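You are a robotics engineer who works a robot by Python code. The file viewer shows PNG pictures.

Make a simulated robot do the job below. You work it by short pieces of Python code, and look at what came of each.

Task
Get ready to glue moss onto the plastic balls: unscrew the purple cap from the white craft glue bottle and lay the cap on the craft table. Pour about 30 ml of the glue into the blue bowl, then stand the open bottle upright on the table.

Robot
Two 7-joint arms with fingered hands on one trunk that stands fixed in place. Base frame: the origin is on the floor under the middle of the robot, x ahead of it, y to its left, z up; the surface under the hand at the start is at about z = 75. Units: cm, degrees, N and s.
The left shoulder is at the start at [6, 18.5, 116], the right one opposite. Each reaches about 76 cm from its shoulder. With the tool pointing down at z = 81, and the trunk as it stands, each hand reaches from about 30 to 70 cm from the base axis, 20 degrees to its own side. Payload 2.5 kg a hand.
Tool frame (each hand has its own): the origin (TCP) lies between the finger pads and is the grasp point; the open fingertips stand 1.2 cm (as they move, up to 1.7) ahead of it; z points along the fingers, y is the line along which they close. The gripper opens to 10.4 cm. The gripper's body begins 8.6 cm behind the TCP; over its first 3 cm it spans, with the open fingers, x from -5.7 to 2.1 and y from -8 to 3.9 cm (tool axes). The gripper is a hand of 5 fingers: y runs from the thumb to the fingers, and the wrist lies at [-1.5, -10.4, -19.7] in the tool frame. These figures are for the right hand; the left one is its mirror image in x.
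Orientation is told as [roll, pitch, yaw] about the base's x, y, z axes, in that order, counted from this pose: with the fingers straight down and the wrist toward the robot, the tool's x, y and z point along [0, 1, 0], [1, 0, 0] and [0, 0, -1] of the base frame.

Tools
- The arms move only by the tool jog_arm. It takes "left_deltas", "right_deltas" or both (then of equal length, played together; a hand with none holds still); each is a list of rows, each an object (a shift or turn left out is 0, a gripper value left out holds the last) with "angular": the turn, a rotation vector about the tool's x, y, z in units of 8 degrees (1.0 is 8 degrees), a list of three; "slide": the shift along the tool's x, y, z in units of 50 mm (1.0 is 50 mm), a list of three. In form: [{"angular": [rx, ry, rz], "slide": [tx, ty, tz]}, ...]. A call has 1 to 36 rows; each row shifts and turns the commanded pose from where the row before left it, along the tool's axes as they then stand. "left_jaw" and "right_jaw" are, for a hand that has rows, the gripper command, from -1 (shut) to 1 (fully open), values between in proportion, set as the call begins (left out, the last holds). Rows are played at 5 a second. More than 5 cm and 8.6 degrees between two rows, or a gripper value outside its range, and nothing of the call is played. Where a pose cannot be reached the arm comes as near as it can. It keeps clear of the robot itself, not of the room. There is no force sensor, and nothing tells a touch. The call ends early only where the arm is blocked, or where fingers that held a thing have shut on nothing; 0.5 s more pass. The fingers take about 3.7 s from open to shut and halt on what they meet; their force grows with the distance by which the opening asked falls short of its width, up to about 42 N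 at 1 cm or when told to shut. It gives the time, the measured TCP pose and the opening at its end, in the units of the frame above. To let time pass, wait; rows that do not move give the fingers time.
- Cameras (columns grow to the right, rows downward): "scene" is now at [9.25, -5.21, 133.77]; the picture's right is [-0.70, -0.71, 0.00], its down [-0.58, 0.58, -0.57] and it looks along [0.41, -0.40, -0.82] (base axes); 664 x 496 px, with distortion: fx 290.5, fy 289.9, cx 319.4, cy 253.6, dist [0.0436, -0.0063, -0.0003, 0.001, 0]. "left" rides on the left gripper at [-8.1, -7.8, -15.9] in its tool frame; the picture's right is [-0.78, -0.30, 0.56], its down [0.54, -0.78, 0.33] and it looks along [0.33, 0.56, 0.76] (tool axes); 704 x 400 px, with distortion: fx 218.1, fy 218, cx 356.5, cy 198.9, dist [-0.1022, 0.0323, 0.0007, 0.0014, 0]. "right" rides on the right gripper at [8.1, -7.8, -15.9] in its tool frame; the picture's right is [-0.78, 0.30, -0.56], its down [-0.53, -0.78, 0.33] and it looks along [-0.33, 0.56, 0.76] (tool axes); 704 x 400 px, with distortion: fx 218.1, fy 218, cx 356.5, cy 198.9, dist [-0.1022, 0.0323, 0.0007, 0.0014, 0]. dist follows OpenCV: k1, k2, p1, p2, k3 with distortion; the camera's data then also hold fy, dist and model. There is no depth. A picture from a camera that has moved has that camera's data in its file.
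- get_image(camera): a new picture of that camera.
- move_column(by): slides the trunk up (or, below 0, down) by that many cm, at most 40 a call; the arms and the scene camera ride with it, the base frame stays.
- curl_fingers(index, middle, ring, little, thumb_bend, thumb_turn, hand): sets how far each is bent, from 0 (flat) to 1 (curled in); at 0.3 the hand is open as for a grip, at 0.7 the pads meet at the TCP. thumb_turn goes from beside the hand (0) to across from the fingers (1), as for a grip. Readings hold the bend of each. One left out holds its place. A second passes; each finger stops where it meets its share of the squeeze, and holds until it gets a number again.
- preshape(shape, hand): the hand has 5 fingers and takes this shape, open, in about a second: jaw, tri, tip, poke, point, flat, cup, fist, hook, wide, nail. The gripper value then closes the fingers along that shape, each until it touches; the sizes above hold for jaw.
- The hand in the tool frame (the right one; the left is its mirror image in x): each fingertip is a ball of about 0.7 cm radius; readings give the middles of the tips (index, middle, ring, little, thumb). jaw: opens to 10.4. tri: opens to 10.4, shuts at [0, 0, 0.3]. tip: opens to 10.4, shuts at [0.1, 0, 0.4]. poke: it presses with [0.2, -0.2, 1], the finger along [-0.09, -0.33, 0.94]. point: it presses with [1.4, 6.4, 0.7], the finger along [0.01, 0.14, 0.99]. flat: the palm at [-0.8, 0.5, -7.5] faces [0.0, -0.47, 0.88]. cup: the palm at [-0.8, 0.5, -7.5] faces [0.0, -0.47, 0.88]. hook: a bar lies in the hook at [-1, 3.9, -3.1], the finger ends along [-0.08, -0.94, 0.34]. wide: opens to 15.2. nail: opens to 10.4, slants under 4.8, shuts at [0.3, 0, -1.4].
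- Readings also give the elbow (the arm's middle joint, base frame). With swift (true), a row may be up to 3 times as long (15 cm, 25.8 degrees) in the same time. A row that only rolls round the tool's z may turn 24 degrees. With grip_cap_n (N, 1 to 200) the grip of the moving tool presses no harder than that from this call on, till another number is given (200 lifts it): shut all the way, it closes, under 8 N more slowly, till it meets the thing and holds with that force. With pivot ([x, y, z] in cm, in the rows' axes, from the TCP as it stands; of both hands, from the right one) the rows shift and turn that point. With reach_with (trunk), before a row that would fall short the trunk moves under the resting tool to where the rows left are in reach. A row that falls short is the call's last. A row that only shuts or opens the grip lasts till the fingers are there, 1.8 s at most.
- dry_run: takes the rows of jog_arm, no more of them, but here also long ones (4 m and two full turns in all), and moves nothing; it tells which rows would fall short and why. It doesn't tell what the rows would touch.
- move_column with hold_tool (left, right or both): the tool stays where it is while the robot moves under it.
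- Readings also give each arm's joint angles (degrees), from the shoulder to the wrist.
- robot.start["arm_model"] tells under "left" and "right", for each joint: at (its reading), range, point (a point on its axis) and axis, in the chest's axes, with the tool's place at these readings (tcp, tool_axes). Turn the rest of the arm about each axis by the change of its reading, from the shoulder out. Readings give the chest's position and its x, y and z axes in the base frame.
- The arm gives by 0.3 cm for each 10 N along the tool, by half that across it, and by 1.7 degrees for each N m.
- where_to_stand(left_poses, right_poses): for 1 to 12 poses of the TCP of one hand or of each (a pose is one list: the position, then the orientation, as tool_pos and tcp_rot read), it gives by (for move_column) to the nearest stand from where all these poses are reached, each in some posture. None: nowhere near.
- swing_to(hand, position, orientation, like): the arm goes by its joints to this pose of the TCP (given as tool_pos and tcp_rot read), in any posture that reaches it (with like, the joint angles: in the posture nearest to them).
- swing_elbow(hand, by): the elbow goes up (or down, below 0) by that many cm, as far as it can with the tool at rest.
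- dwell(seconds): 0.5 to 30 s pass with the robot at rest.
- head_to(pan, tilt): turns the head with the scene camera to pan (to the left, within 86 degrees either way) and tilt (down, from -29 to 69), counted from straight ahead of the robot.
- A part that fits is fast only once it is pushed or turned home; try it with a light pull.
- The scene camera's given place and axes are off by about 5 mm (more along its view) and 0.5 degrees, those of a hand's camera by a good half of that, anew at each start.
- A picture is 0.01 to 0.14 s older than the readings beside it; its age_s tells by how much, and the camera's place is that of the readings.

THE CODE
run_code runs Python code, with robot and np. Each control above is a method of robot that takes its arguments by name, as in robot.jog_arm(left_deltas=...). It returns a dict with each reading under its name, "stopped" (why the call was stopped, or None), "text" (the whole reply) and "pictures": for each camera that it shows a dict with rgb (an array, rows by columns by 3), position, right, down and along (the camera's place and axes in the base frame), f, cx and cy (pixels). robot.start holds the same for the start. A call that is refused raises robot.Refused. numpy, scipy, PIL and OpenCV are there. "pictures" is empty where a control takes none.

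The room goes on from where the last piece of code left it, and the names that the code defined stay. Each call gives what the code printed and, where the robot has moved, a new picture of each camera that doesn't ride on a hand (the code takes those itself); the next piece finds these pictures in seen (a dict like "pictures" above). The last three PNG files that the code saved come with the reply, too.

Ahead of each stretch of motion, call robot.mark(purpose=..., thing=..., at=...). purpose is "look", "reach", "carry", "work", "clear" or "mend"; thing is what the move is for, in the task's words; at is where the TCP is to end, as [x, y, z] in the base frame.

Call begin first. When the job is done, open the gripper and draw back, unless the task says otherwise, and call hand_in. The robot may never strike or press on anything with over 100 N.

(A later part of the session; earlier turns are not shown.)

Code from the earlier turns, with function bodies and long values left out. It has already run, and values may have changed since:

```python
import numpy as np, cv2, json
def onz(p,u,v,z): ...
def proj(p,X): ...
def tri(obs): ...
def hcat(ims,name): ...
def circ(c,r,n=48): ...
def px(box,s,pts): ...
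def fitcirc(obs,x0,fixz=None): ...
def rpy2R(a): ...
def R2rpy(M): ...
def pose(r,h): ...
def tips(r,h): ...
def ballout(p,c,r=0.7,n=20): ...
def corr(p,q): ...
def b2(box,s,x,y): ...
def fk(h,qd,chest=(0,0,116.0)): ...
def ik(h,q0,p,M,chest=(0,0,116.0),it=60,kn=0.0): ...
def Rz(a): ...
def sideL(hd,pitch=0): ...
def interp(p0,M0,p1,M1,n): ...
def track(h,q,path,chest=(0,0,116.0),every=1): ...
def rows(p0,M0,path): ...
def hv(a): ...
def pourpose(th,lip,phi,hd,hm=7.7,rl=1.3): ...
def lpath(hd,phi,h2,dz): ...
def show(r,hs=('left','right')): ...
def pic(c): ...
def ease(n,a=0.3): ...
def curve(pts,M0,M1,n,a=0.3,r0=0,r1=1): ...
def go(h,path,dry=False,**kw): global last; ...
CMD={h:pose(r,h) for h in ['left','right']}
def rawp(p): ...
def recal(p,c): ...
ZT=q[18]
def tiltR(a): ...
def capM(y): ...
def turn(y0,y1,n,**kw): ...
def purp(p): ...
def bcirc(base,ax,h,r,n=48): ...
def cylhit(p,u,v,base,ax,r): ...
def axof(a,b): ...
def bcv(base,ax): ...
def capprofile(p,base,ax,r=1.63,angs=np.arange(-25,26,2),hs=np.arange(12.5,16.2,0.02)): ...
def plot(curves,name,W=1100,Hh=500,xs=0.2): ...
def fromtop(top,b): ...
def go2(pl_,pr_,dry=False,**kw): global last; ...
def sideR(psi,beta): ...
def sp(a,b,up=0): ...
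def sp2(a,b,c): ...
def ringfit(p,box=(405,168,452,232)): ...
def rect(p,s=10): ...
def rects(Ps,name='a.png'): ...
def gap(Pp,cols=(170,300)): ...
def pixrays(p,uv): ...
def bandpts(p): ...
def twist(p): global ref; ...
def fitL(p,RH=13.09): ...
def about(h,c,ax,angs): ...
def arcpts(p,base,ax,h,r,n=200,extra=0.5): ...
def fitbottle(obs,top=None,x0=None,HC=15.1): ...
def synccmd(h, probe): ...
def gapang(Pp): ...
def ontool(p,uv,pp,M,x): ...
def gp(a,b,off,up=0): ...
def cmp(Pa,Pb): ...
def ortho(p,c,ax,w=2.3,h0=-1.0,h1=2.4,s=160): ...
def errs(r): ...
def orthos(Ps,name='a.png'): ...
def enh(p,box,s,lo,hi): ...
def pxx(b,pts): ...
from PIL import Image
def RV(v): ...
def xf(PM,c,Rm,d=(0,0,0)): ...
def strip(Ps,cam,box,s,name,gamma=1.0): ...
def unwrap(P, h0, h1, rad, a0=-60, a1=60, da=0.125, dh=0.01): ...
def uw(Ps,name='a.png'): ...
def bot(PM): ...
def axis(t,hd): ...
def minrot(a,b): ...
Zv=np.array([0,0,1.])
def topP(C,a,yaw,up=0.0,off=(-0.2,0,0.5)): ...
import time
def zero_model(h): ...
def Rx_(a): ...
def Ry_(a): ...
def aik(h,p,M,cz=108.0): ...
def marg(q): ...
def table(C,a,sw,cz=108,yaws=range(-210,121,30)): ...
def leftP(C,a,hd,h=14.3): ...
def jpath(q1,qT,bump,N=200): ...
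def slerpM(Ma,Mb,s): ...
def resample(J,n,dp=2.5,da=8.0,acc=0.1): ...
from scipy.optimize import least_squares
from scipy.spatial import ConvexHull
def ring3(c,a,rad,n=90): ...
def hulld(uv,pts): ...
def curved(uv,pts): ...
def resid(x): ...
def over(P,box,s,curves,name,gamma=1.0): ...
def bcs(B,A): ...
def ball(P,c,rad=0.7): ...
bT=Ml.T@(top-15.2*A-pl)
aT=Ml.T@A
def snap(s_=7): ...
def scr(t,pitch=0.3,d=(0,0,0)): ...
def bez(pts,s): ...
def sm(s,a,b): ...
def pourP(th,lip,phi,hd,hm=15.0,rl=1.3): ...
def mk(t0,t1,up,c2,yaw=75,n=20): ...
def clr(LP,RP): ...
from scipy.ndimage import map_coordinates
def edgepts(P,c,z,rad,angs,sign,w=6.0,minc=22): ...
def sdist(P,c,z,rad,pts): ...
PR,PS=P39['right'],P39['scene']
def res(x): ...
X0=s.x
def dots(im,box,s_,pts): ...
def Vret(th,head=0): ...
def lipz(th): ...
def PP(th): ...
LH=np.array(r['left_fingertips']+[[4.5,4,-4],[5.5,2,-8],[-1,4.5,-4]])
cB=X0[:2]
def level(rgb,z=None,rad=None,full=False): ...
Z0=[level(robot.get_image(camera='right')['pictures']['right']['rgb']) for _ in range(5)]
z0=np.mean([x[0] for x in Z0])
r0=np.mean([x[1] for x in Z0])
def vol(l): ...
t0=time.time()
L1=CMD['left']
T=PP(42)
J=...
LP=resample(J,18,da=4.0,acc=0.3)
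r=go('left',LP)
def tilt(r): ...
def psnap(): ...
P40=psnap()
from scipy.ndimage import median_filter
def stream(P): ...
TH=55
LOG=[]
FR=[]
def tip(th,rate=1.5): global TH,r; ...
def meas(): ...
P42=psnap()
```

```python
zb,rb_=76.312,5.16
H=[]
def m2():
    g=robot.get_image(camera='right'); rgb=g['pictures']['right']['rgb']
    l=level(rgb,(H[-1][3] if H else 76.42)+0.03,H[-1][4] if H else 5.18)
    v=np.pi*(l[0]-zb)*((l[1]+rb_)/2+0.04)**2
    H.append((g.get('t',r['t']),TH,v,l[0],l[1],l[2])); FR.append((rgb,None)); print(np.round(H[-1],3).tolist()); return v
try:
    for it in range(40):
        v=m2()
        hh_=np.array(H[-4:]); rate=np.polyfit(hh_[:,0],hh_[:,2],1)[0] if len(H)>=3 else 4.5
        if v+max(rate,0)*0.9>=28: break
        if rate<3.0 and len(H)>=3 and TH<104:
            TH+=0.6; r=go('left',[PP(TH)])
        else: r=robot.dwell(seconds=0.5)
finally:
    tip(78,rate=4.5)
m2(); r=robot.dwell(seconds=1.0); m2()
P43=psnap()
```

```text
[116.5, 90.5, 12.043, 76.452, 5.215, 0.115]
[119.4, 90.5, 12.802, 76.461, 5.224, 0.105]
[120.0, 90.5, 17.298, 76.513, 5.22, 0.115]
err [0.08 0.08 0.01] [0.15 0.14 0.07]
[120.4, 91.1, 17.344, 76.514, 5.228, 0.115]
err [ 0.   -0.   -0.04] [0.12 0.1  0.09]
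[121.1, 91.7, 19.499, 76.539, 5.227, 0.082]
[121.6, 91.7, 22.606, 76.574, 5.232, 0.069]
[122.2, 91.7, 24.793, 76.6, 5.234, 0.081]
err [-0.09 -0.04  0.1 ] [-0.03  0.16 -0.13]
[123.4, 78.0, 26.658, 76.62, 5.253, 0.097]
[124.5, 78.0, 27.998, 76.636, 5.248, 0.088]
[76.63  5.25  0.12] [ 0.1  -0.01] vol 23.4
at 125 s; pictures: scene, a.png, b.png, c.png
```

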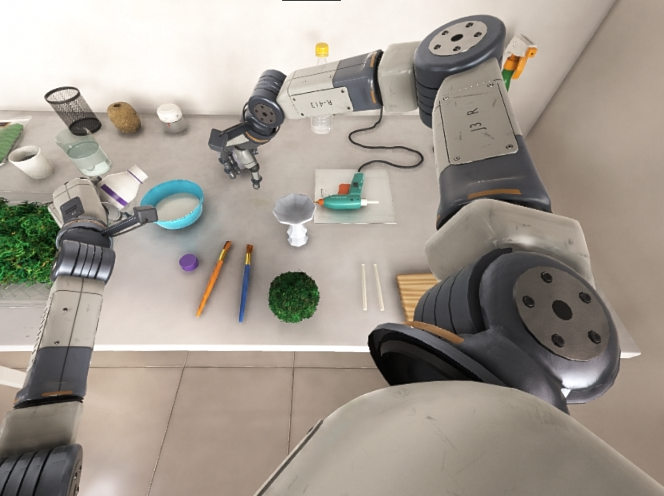

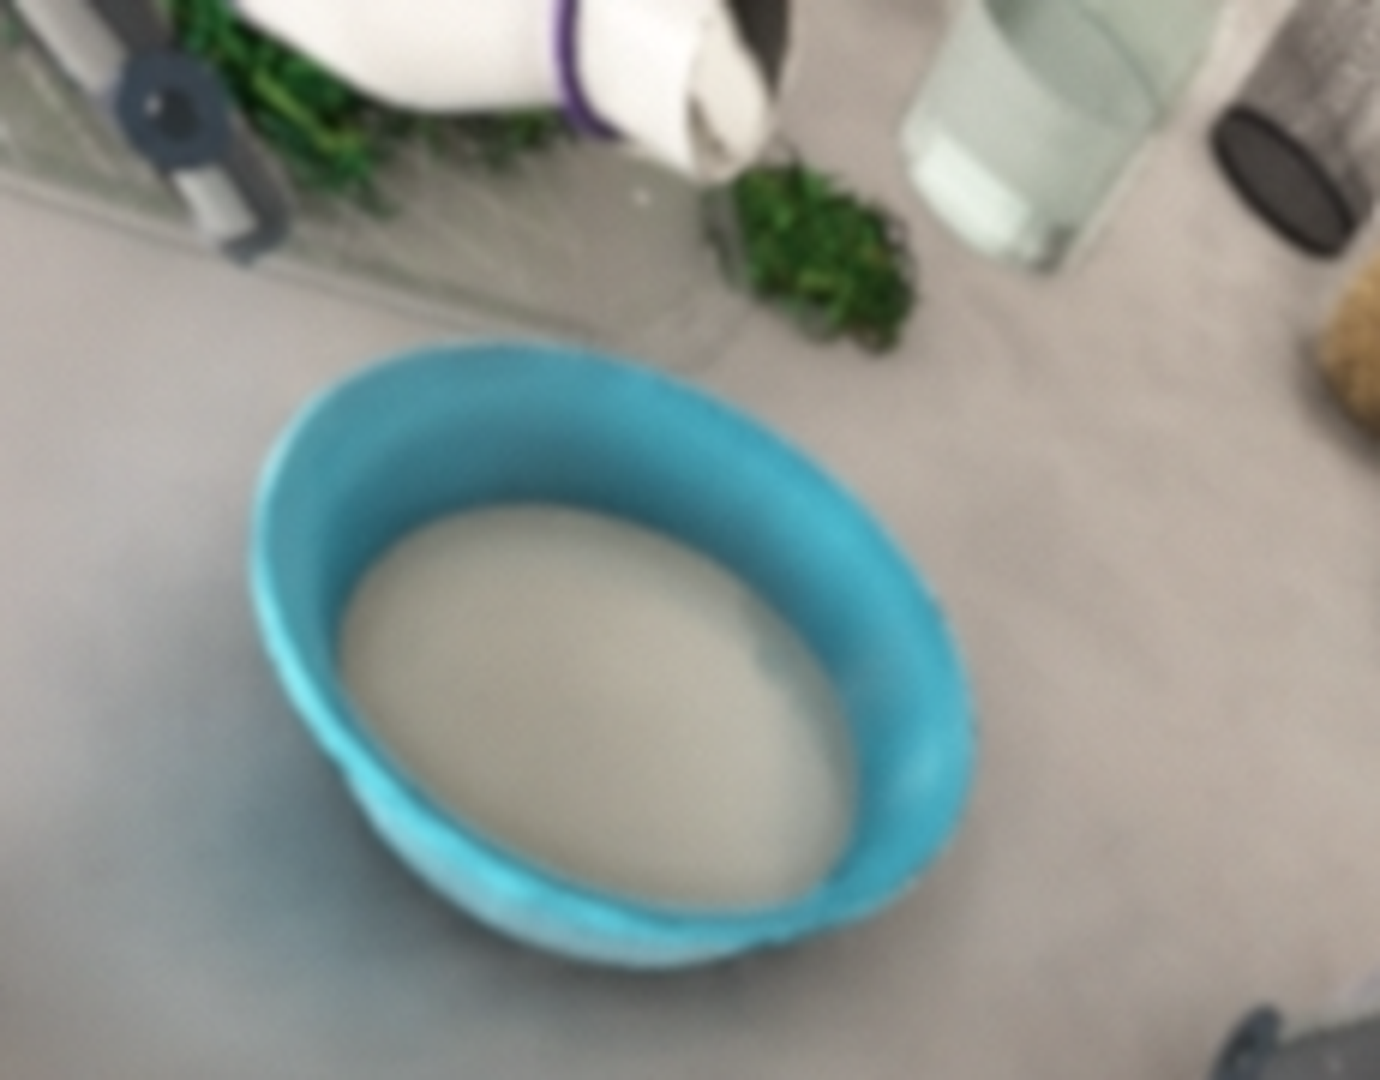

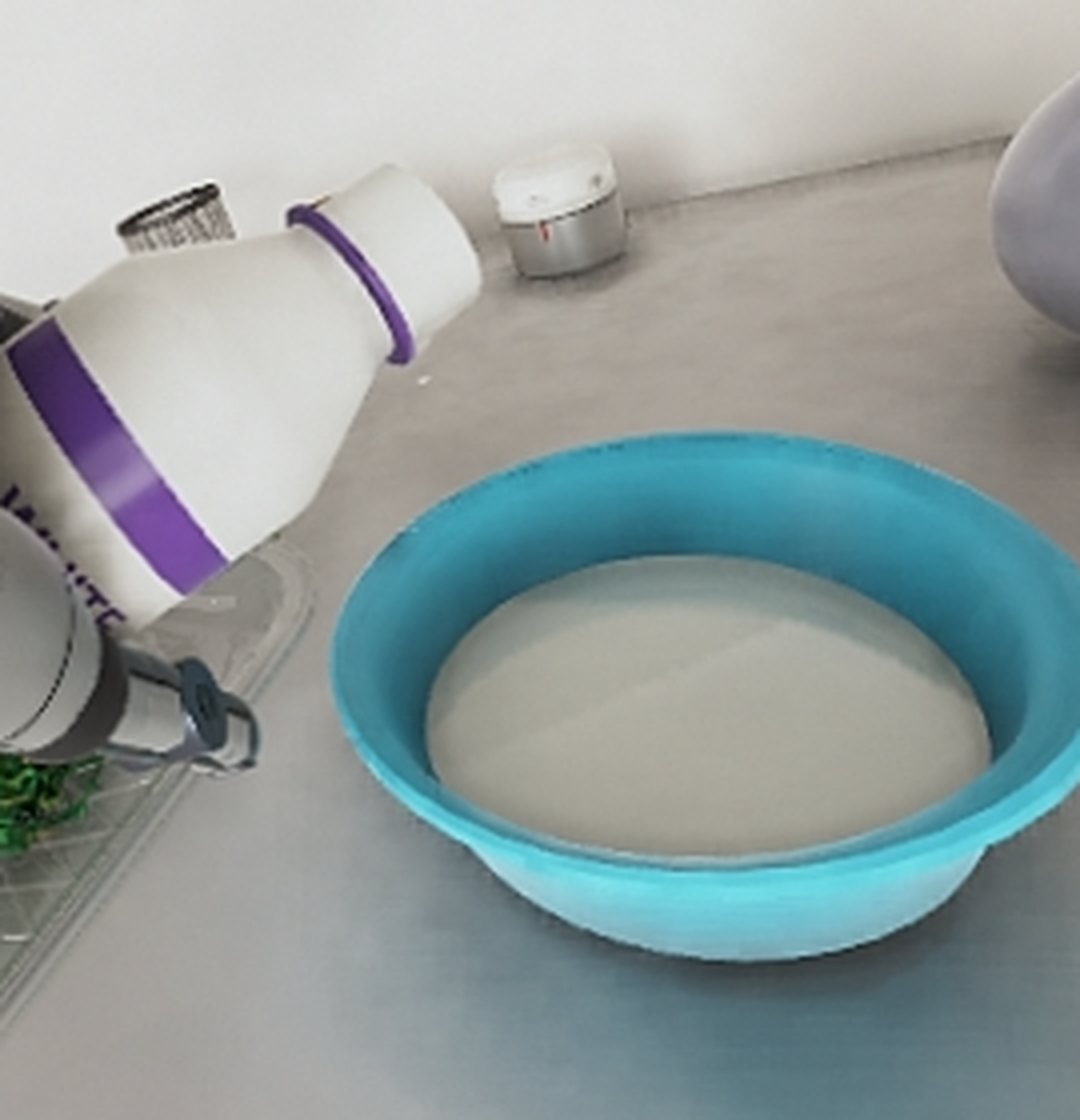

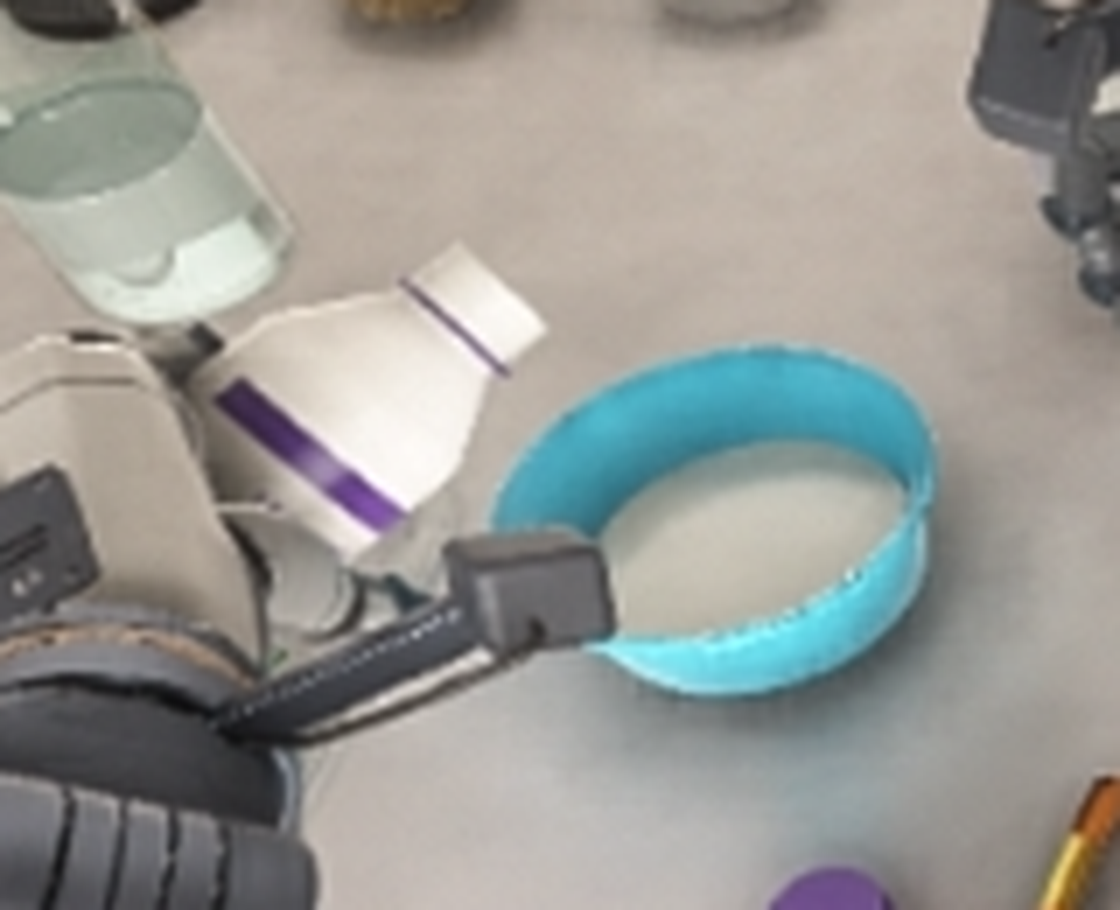

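```python
def levelL(P,z=76.5,rad=5.2,dbg=False):
    c=np.r_[cB,X0[2]]
    for w in (6,3):
        er,_=edgepts(P,c[:2],c[2],X0[3],np.arange(-135,95,4.),-1,w)
        c=least_squares(lambda x:sdist(P,x[:2],x[2],X0[3],er),c,loss='soft_l1',f_scale=0.2).x
    dz=c[2]-X0[2]; x=[z+dz,rad]
    for w in (5,3):
        el,_=edgepts(P,c[:2],x[0],x[1],np.arange(-115,75,2.),1,w)
        s=least_squares(lambda x:sdist(P,c[:2],x[0],x[1],el),x,loss='soft_l1',f_scale=0.1); x=s.x
    return np.round([x[0]-dz,x[1],np.median(np.abs(s.fun)),*c],3).tolist()
for i in range(3,11): print(round(LOG[i][1],1),np.round(level(FR[i][0],76.35,5.2)[:2],3).tolist(),levelL(FR[i][1]))
print('P42',levelL(P42['left'])); print('P43',levelL(P43['left']))
P44={c:pic(c) for c in ('right','left')}
print('now',np.round(level(P44['right']['rgb'],76.65,5.27)[:3],3).tolist(),levelL(P44['left']))
ims=[np.array(Image.fromarray(x[0:170,200:340]).resize((420,510),Image.LANCZOS)) for x in [FR[8][0],FR[9][0],FR[10][0],P44['right']['rgb']]]
Image.fromarray(np.concatenate(ims,1)).save('a.png')
ims=[np.array(Image.fromarray(x['rgb'][130:340,400:630]).resize((805,735),Image.LANCZOS)) for x in [FR[8][1],FR[9][1],FR[10][1],P44['left']]]
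Image.fromarray(np.concatenate([np.concatenate(ims[:2],1),np.concatenate(ims[2:],1)],0)).save('b.png')
```

```text
76.1 [76.361, 5.238] [76.298, 5.214, 0.066, 65.749, -14.838, 79.602]
78.4 [76.365, 5.235] [76.287, 5.22, 0.059, 65.685, -14.766, 79.48]
80.7 [76.33, 5.246] [76.31, 5.205, 0.085, 65.739, -14.775, 79.628]
82.6 [76.365, 5.239] [76.293, 5.215, 0.059, 65.645, -14.745, 79.516]
84.4 [76.379, 5.223] [76.3, 5.211, 0.066, 65.768, -14.769, 79.475]
86.4 [76.382, 5.227] [76.293, 5.213, 0.058, 65.71, -14.678, 79.526]
88.3 [76.316, 5.164] [76.206, 5.185, 0.063, 65.814, -14.69, 79.609]
90.6 [76.377, 5.158] [76.236, 5.183, 0.065, 65.679, -14.734, 79.569]
P42 [76.241, 5.18, 0.051, 65.685, -14.737, 79.591]
P43 [76.529, 5.267, 0.057, 65.687, -14.863, 79.563]
now [76.689, 5.32, 0.112] [76.618, 5.299, 0.111, 65.687, -14.872, 79.563]
at 127 s; pictures: a.png, b.png
```

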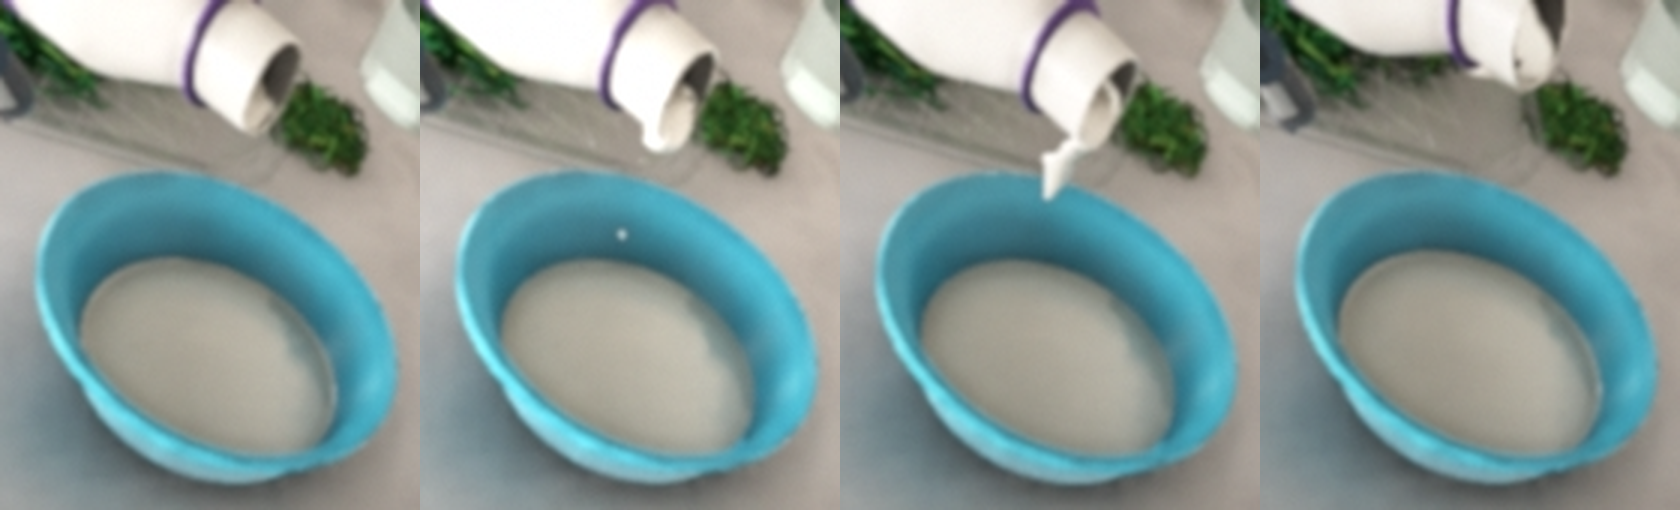

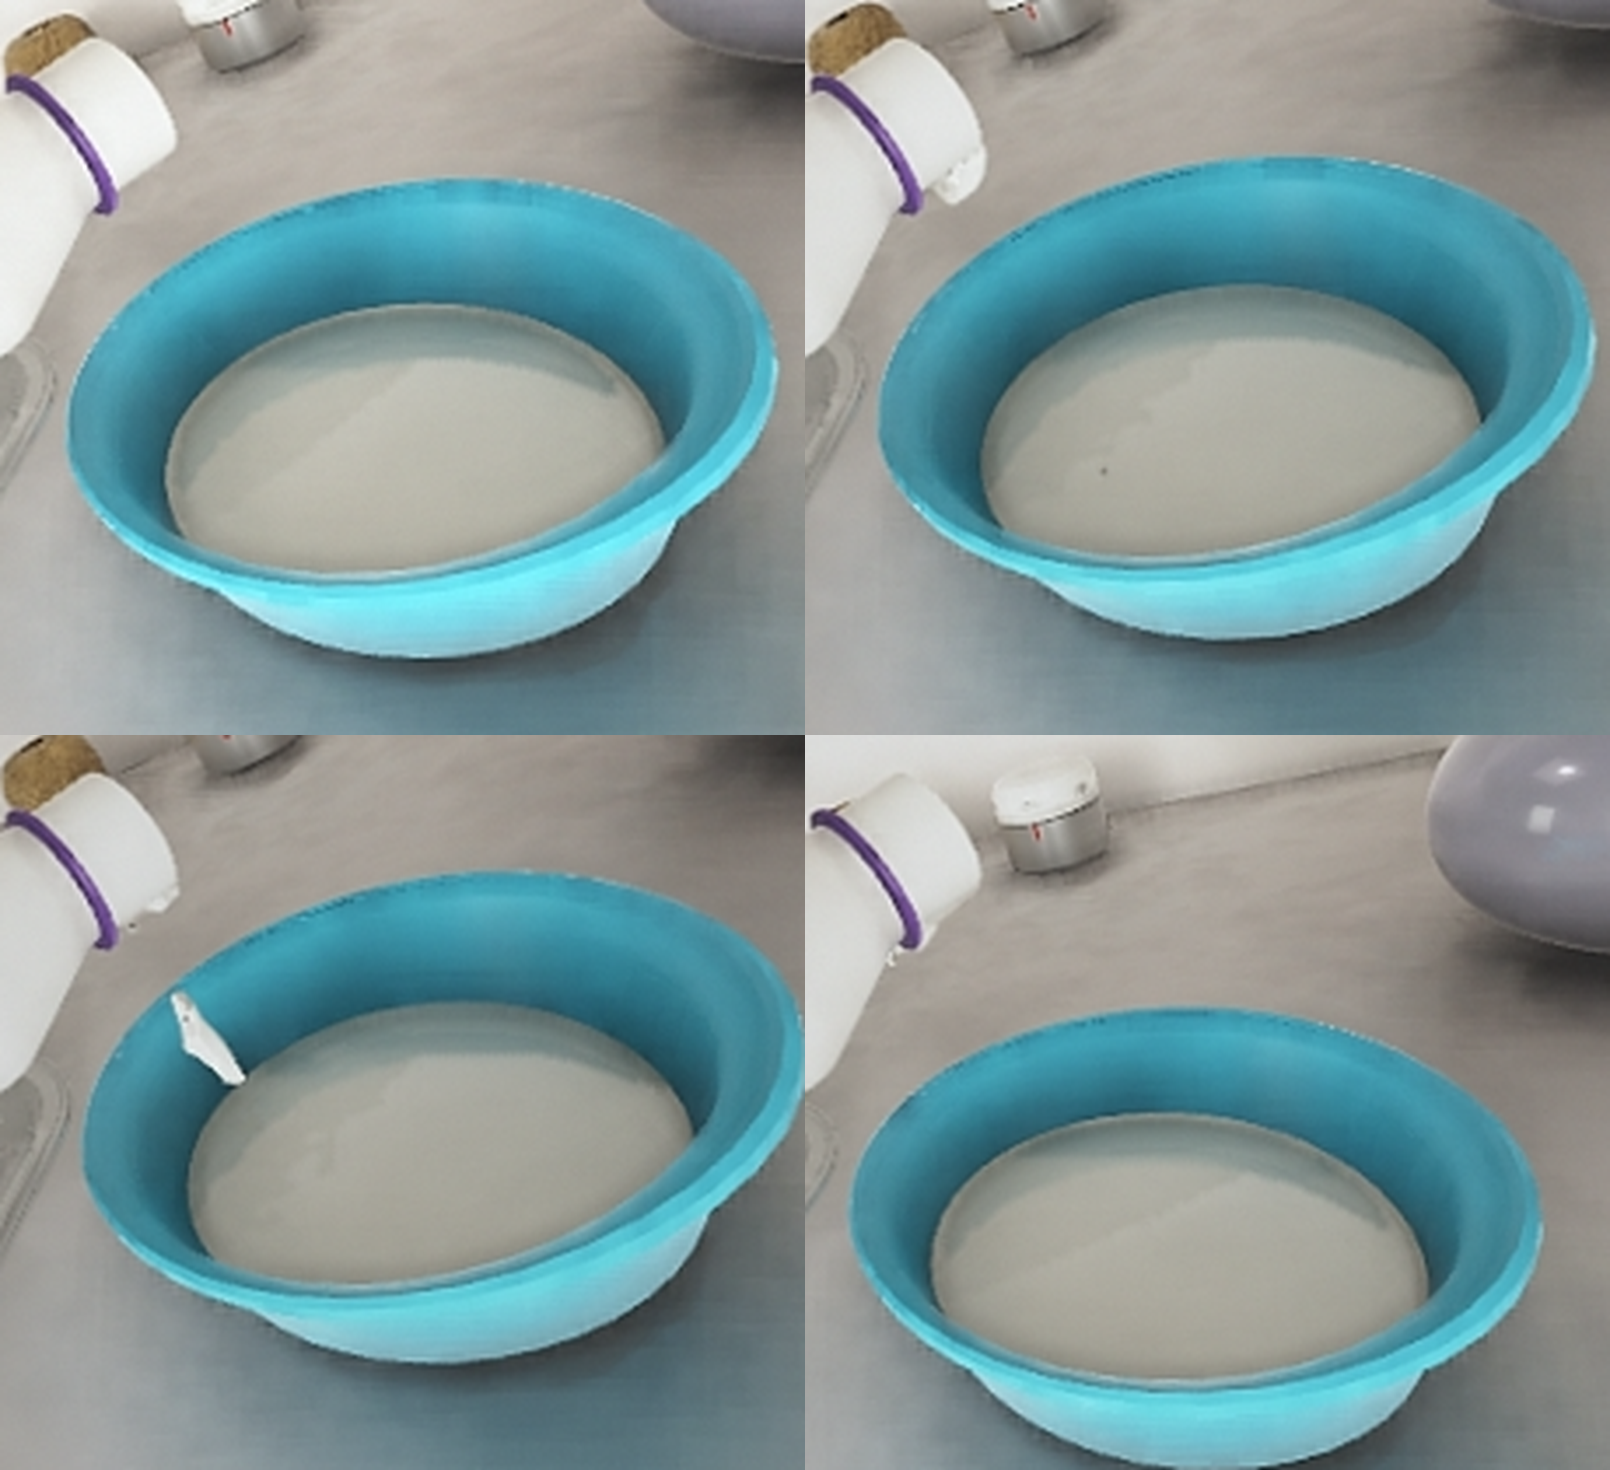

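```python
Lp=(np.array([67.92,-4.77,83.82]),rpy2R([-3.3,-37.2,-9.8])); B,A_=bot(Lp)
def tl(Lp,a,b,n=25): return Lp[0]+np.linspace(a,b,n)@Lp[1].T
cv=[ring3(B,A_,2.75,40),tl(Lp,[5.8,3,-6],[5.8,-6,-14])]
im1=over(P42['scene'],(30,160,150,290),7,cv,None,0.8)
Lp=(np.array([68.03,-7.54,84.48]),rpy2R([-48.5,-37.2,18.5])); B,A_=bot(Lp)
cv=[ring3(B,A_,2.75,40),tl(Lp,[5.8,3,-6],[5.8,-6,-14])]
im2=over(P40['scene'],(30,160,150,290),7,cv,None,0.8)
Image.fromarray(np.concatenate([im1,im2],1)).save('a.png')
MS=rpy2R([-93.4,-3.6,29.0]); print((MS@aT).round(3),np.degrees(np.arccos((MS@aT)[2])),MS.round(3))
def setP(xy,up):
    a=MS@aT; sn=np.hypot(*a[:2]); return (np.array([xy[0],xy[1],ZT+2.6*sn+up])-MS@bT,MS)
XY=(48.0,3.2); S0=setP(XY,0); print(S0[0],(S0[0]+np.array([[5.7,-2,-11],[5.8,3,-6],[5.8,1,-2],[1.5,-10.4,-19.7],[5,7.4,-4]])@MS.T).round(1))
S1=setP(XY,2.0); T=PP(42)
J=[PP(t) for t in range(78,42,-1)]+[(bez([T[0],T[0]+[-3,-1,3],S1[0]+[2,-2,7],S1[0]],s),slerpM(T[1],MS,min(1,s*1.15))) for s in np.linspace(0,1,80)]
LP=resample(J,25,dp=2.2,da=4.5,acc=0.2)
print(go('left',LP,dry=True))
for x in LP[::2]: print(bot(x)[0].round(1),(x[0]+x[1]@LH[4]).round(1),(x[0]+x[1]@[5.7,-2,-11]).round(1),(x[0]+x[1]@[1.5,-10.4,-19.7]).round(1))
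track('left',r['left_joint angles'],LP,chest=(0,0,108),every=2)
```

```text
[ 0.18 -0.07  0.98] 11.284614681292338 [[ 0.08  0.87  0.48]
 [-0.02  0.48 -0.88]
 [-1.    0.06  0.06]]
[51.33 -0.88 81.57] [[44.8  7.7 75.1]
 [51.6  5.7 75.6]
 [51.7  1.2 75.7]
 [32.9 11.3 78.3]
 [56.3  6.1 76.8]]
max step 2.040394183879116 4.17558414723616
every row is in reach
left fingertips at the last pose, as now bent (base frame): [[51.6, 0.0, 84.4], [50.2, -0.1, 82.5], [49.9, 0.1, 80.9], [50.7, 0.8, 79.4], [48.3, -3.3, 83.6]]
[64.8  1.9 85.5] [65.2 -5.9 81. ] [60.9  3.6 89.1] [48.4  2.5 91.2]
[64.8  1.8 85.2] [65.2 -6.3 81.2] [60.9  3.6 88.7] [48.3  2.7 90.8]
[64.8  1.3 84.7] [65.3 -7.1 81.6] [60.9  3.6 87.9] [48.3  2.9 90. ]
[64.9  0.5 83.4] [65.3 -8.3 81.6] [61.   3.2 86.2] [48.3  2.8 88.2]
[64.9 -0.6 83.1] [65.4 -9.6 82.6] [61.   2.5 85.4] [48.4  2.4 87.4]
[65.  -1.9 82.8] [ 65.5 -10.9  83.6] [61.1  1.5 84.6] [48.4  1.6 86.4]
[62.9 -2.3 83.4] [ 63.3 -11.   85.4] [59.2  1.4 84.8] [46.6  2.2 87.1]
[59.7 -1.6 83.6] [ 59.9 -10.   86.8] [56.   2.4 84.7] [43.6  3.8 87.4]
[56.  -0.4 83.3] [56.1 -8.3 87.6] [52.5  3.8 84. ] [40.2  5.9 86.9]
[52.4  1.  82.1] [52.5 -6.3 87.4] [49.   5.3 82.4] [36.9  8.2 85.4]
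[49.5  2.1 80. ] [49.7 -4.4 86.2] [46.3  6.5 79.8] [34.4 10.1 82.9]
[48.3  3.  78.1] [48.5 -3.5 84.4] [45.   7.4 77.8] [33.2 11.1 81. ]
[48.   3.2 77.3] [48.2 -3.2 83.6] [44.8  7.7 77.1] [32.9 11.3 80.3]
1 [  45.   -2.  -38.   58.  159.   25. -117.] err 0.000 elbow [26. 16. 90.] wrist [48.  3. 91.]
3 [  43.   -3.  -35.   58.  157.   21. -114.] err 0.000 elbow [26. 16. 90.] wrist [48.  3. 90.]
5 [  41.   -7.  -29.   55.  152.   15. -109.] err 0.000 elbow [25. 14. 89.] wrist [48.  3. 89.]
7 [  39.  -11.  -20.   51.  146.    7. -106.] err 0.000 elbow [24. 12. 89.] wrist [48.  3. 88.]
9 [  39.  -17.  -10.   48.  143.   -1. -105.] err 0.000 elbow [24. 10. 89.] wrist [48.  2. 87.]
11 [  37.  -17.  -10.   50.  145.   -2. -101.] err 0.000 elbow [23. 10. 89.] wrist [48.  2. 87.]
13 [ 31. -10. -20.  65. 154.   5. -92.] err 0.000 elbow [21. 13. 86.] wrist [45.  3. 87.]
15 [ 23.  -4. -25.  78. 161.   9. -87.] err 0.000 elbow [18. 16. 84.] wrist [42.  5. 87.]
17 [ 16.   2. -26.  89. 164.  10. -79.] err 0.000 elbow [15. 18. 83.] wrist [38.  7. 86.]
19 [  9.   6. -26.  95. 164.   6. -70.] err 0.000 elbow [12. 20. 82.] wrist [35.  9. 84.]
21 [  4.   7. -24.  95. 164.   1. -66.] err 0.000 elbow [10. 21. 81.] wrist [34. 11. 82.]
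23 [  2.   7. -23.  94. 164.  -2. -67.] err 0.000 elbow [ 9. 21. 81.] wrist [33. 11. 80.]
24 [  2.   7. -23.  93. 163.  -3. -67.] err 0.000 elbow [ 9. 21. 81.] wrist [33. 11. 80.]
at 128 s; pictures: scene, a.png
```

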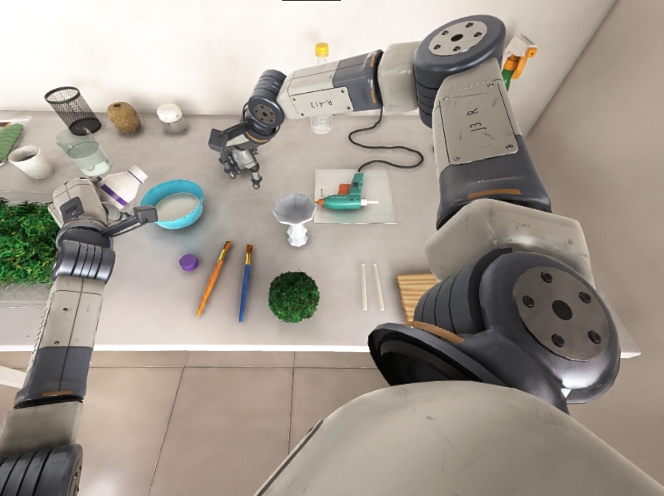

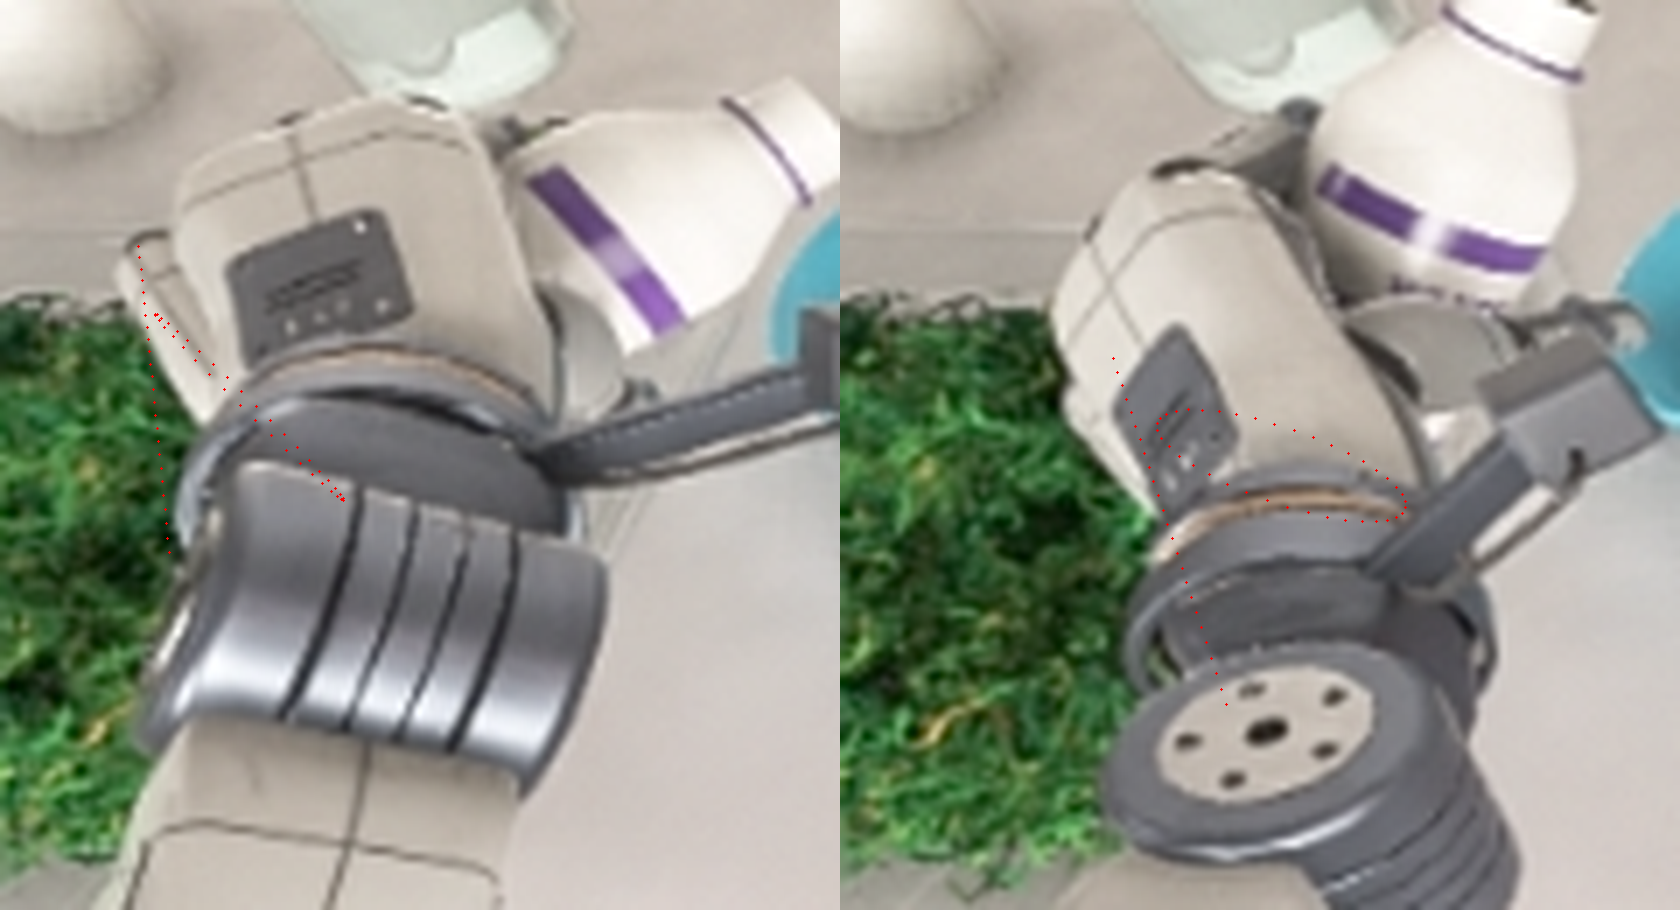

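```python
S1=setP(XY,0.7)
J=[PP(t) for t in range(78,42,-1)]+[(bez([T[0],T[0]+[-3,-1,3],S1[0]+[1,-1,9],S1[0]],s),slerpM(T[1],MS,min(1,s*1.2))) for s in np.linspace(0,1,80)]
LP=resample(J,26,dp=2.2,da=4.5,acc=0.2)
back=[(S0[0]+MS@np.array([0,-0.12,-1])*d_+Zv*0.15*d_,MS) for d_ in (0,2,4,6,8,10,12,14)]
t=go('left',LP+back,dry=True); print(t)
if t.startswith('every'):
    robot.mark(purpose='carry',thing='open white craft glue bottle',at=[float(v) for v in S0[0]])
    r=go('left',LP); show(r,('left',))
P45={c:pic(c) for c in ('right','scene','left')}
l=level(P45['right']['rgb'],76.7,5.3); print(l,vol(l))
Image.fromarray(P45['right']['rgb']).resize((1408,800),Image.LANCZOS).save('r.png')
Image.fromarray(P45['left']['rgb']).resize((1408,800),Image.LANCZOS).save('l.png')
B,A_=bot(pose(r,'left')); print(B,A_)
over(P45['scene'],(20,220,200,380),6,[ring3(B,A_,2.75,40)],'c.png');
```

```text
max step 2.018671249186493 4.131132389627924
every row is in reach
left fingertips at the last pose, as now bent (base frame): [[43.4, 11.4, 83.6], [42.0, 11.3, 81.6], [41.8, 11.5, 80.1], [42.5, 12.2, 78.6], [40.1, 8.2, 82.8]]
err [0.08 0.02 0.16] [0.04 0.14 0.01]
t 134.2 stopped None chest [0.01, 0.07, 108.08]
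left [51.41, -0.86, 82.43] [-93.3, -3.5, 29.0] w 3.19 
  q [12.1, 21.9, -43.6, 90.6, 83.0, 18.9, 30.5] elbow [13.0, 27.55, 83.21] 
  tips [[-0.84, 0.72, -0.57], [1.02, -0.71, -1.29], [2.53, -0.88, -1.74], [4.1, -0.01, -1.98], [-0.28, -3.87, 0.56]] [0.73, 0.79, 0.79, 0.75, 0.32, 0.98]
["left joints allow a turn about the tool's z of: [90.0, 0.0]"]
(np.float64(76.67634423579683), np.float64(5.314459681145767), 0.10310160494205434, array([ 0.1 , -0.08])) 27.52471011959523
[48.06  3.22 76.21] [ 0.18 -0.07  0.98]
at 134 s; pictures: scene, r.png, l.png, c.png
```

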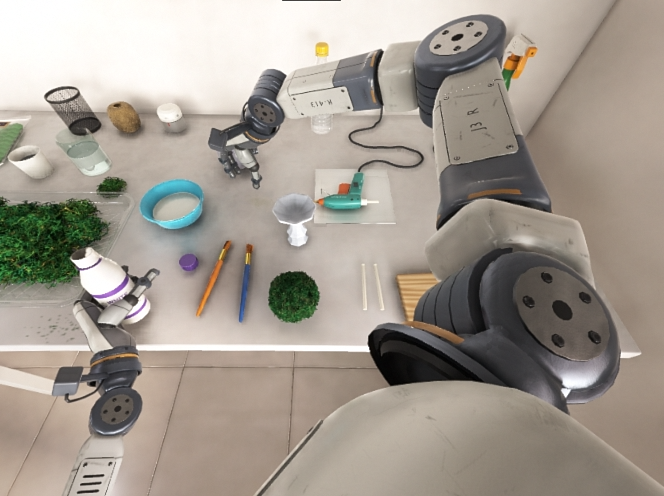

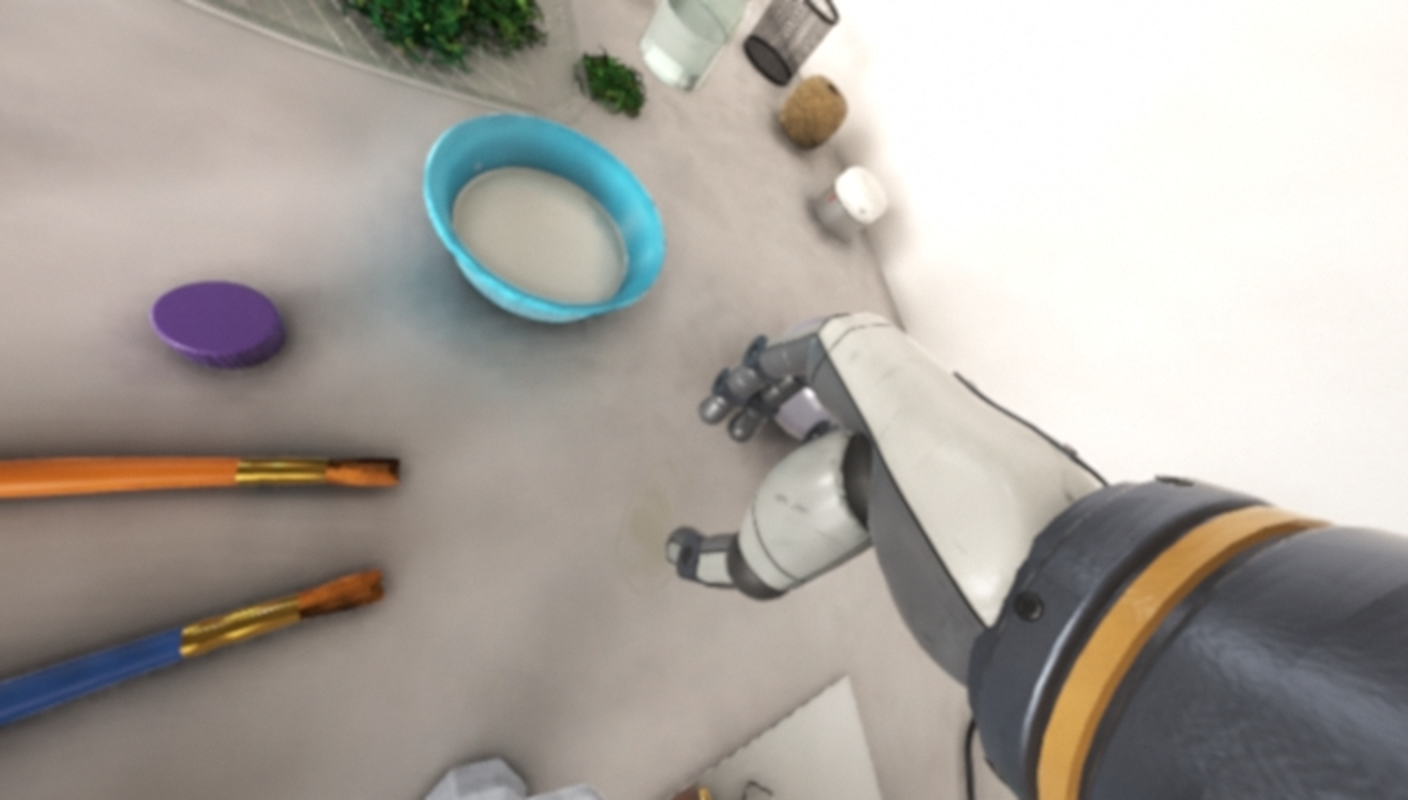

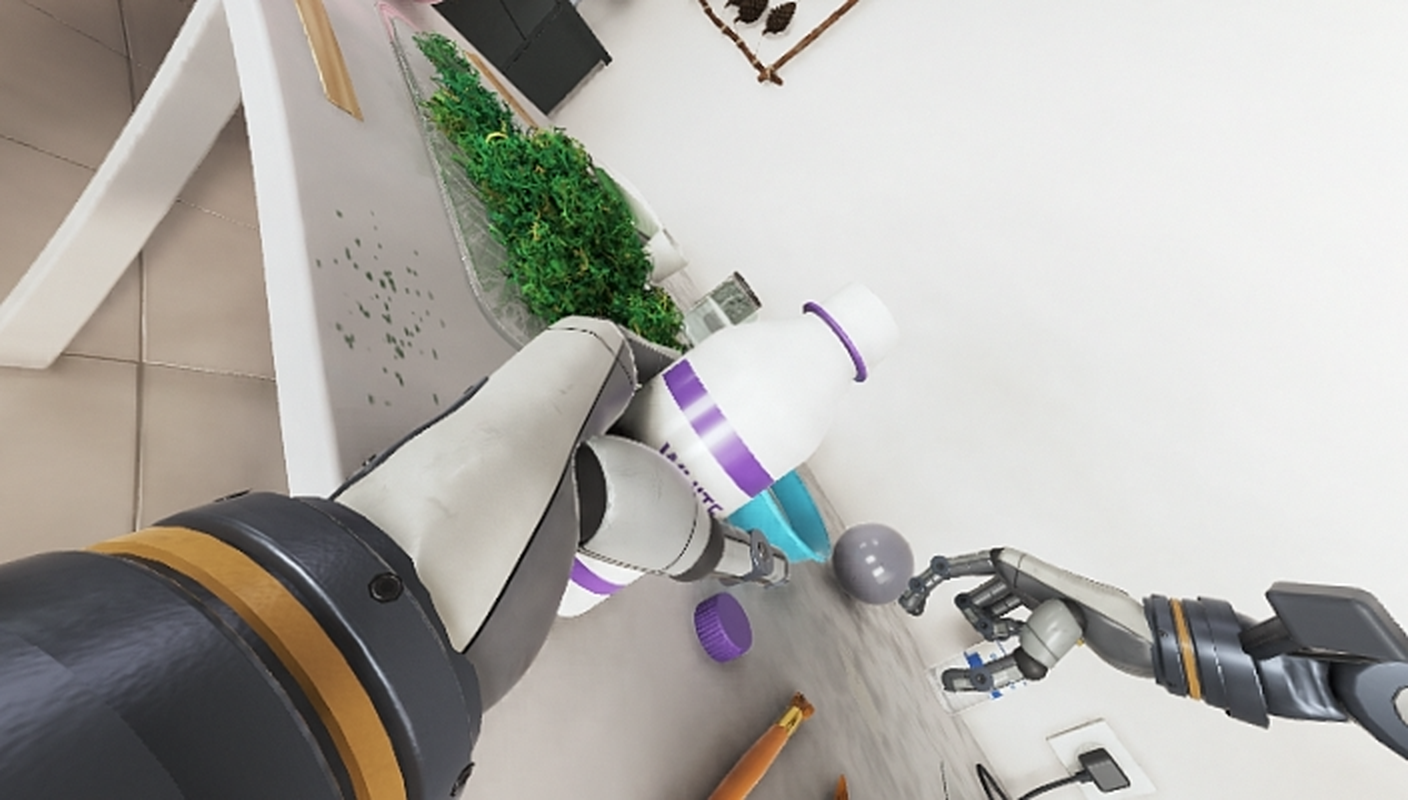

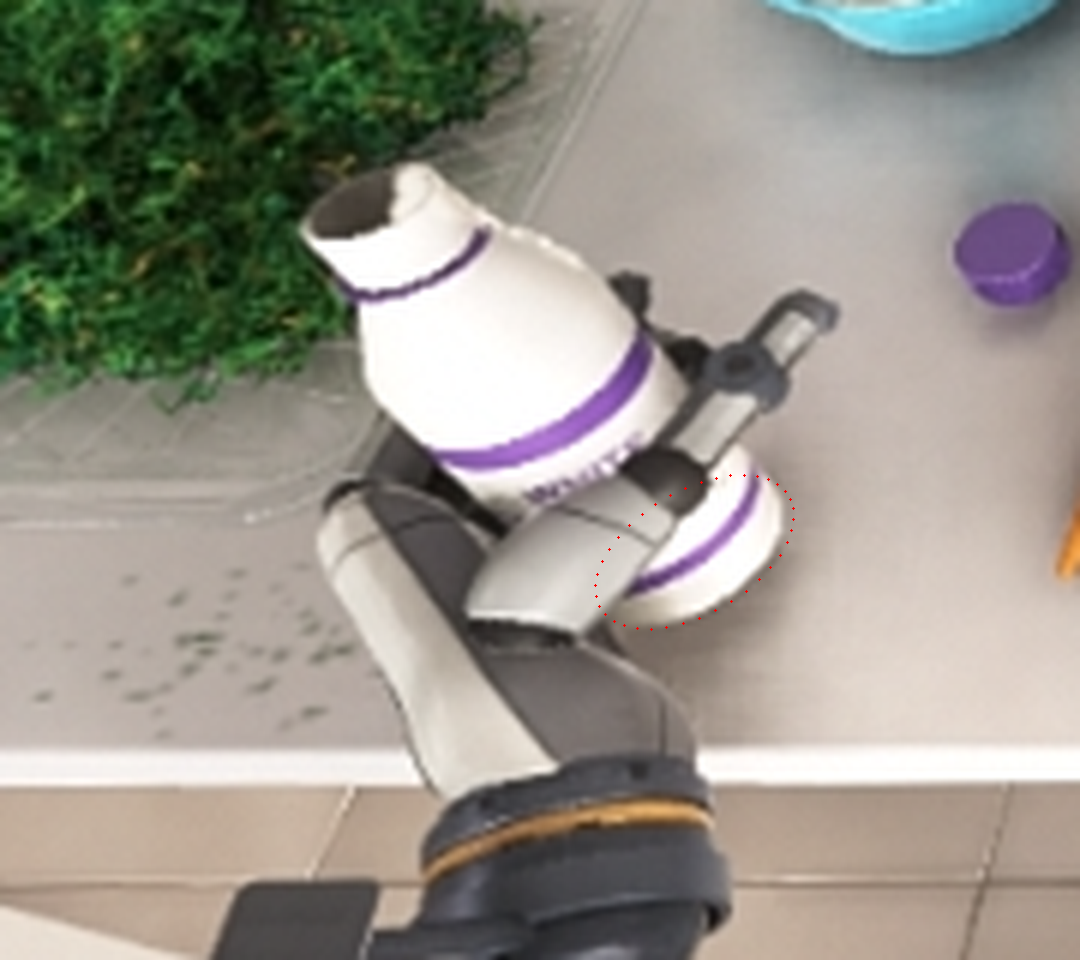

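```python
r=go('left',[setP(XY,0.7-0.9*s) for s in ease(4)]); show(r,('left',))
P46={c:pic(c) for c in ('scene','left')}
strip([P45,P46],'left',(250,110,480,340),4,'a.png'); strip([P45,P46],'scene',(40,230,180,380),6,'b.png')
```

```text
err [ 0.04 -0.05  0.19] [-0.01  0.22 -0.09]
t 135.5 stopped None chest [0.01, 0.07, 108.08]
left [51.37, -0.93, 81.56] [-93.3, -3.4, 28.9] w 3.19 
  q [13.0, 22.5, -45.8, 88.6, 79.8, 21.0, 35.0] elbow [13.11, 27.8, 83.33] 
  tips [[-0.84, 0.72, -0.57], [1.02, -0.71, -1.29], [2.53, -0.88, -1.74], [4.1, -0.01, -1.98], [-0.28, -3.87, 0.56]] [0.73, 0.79, 0.79, 0.75, 0.32, 0.98]
["left joints allow a turn about the tool's z of: [80.0, 0.0]"]
at 135 s; pictures: scene, a.png, b.png
```

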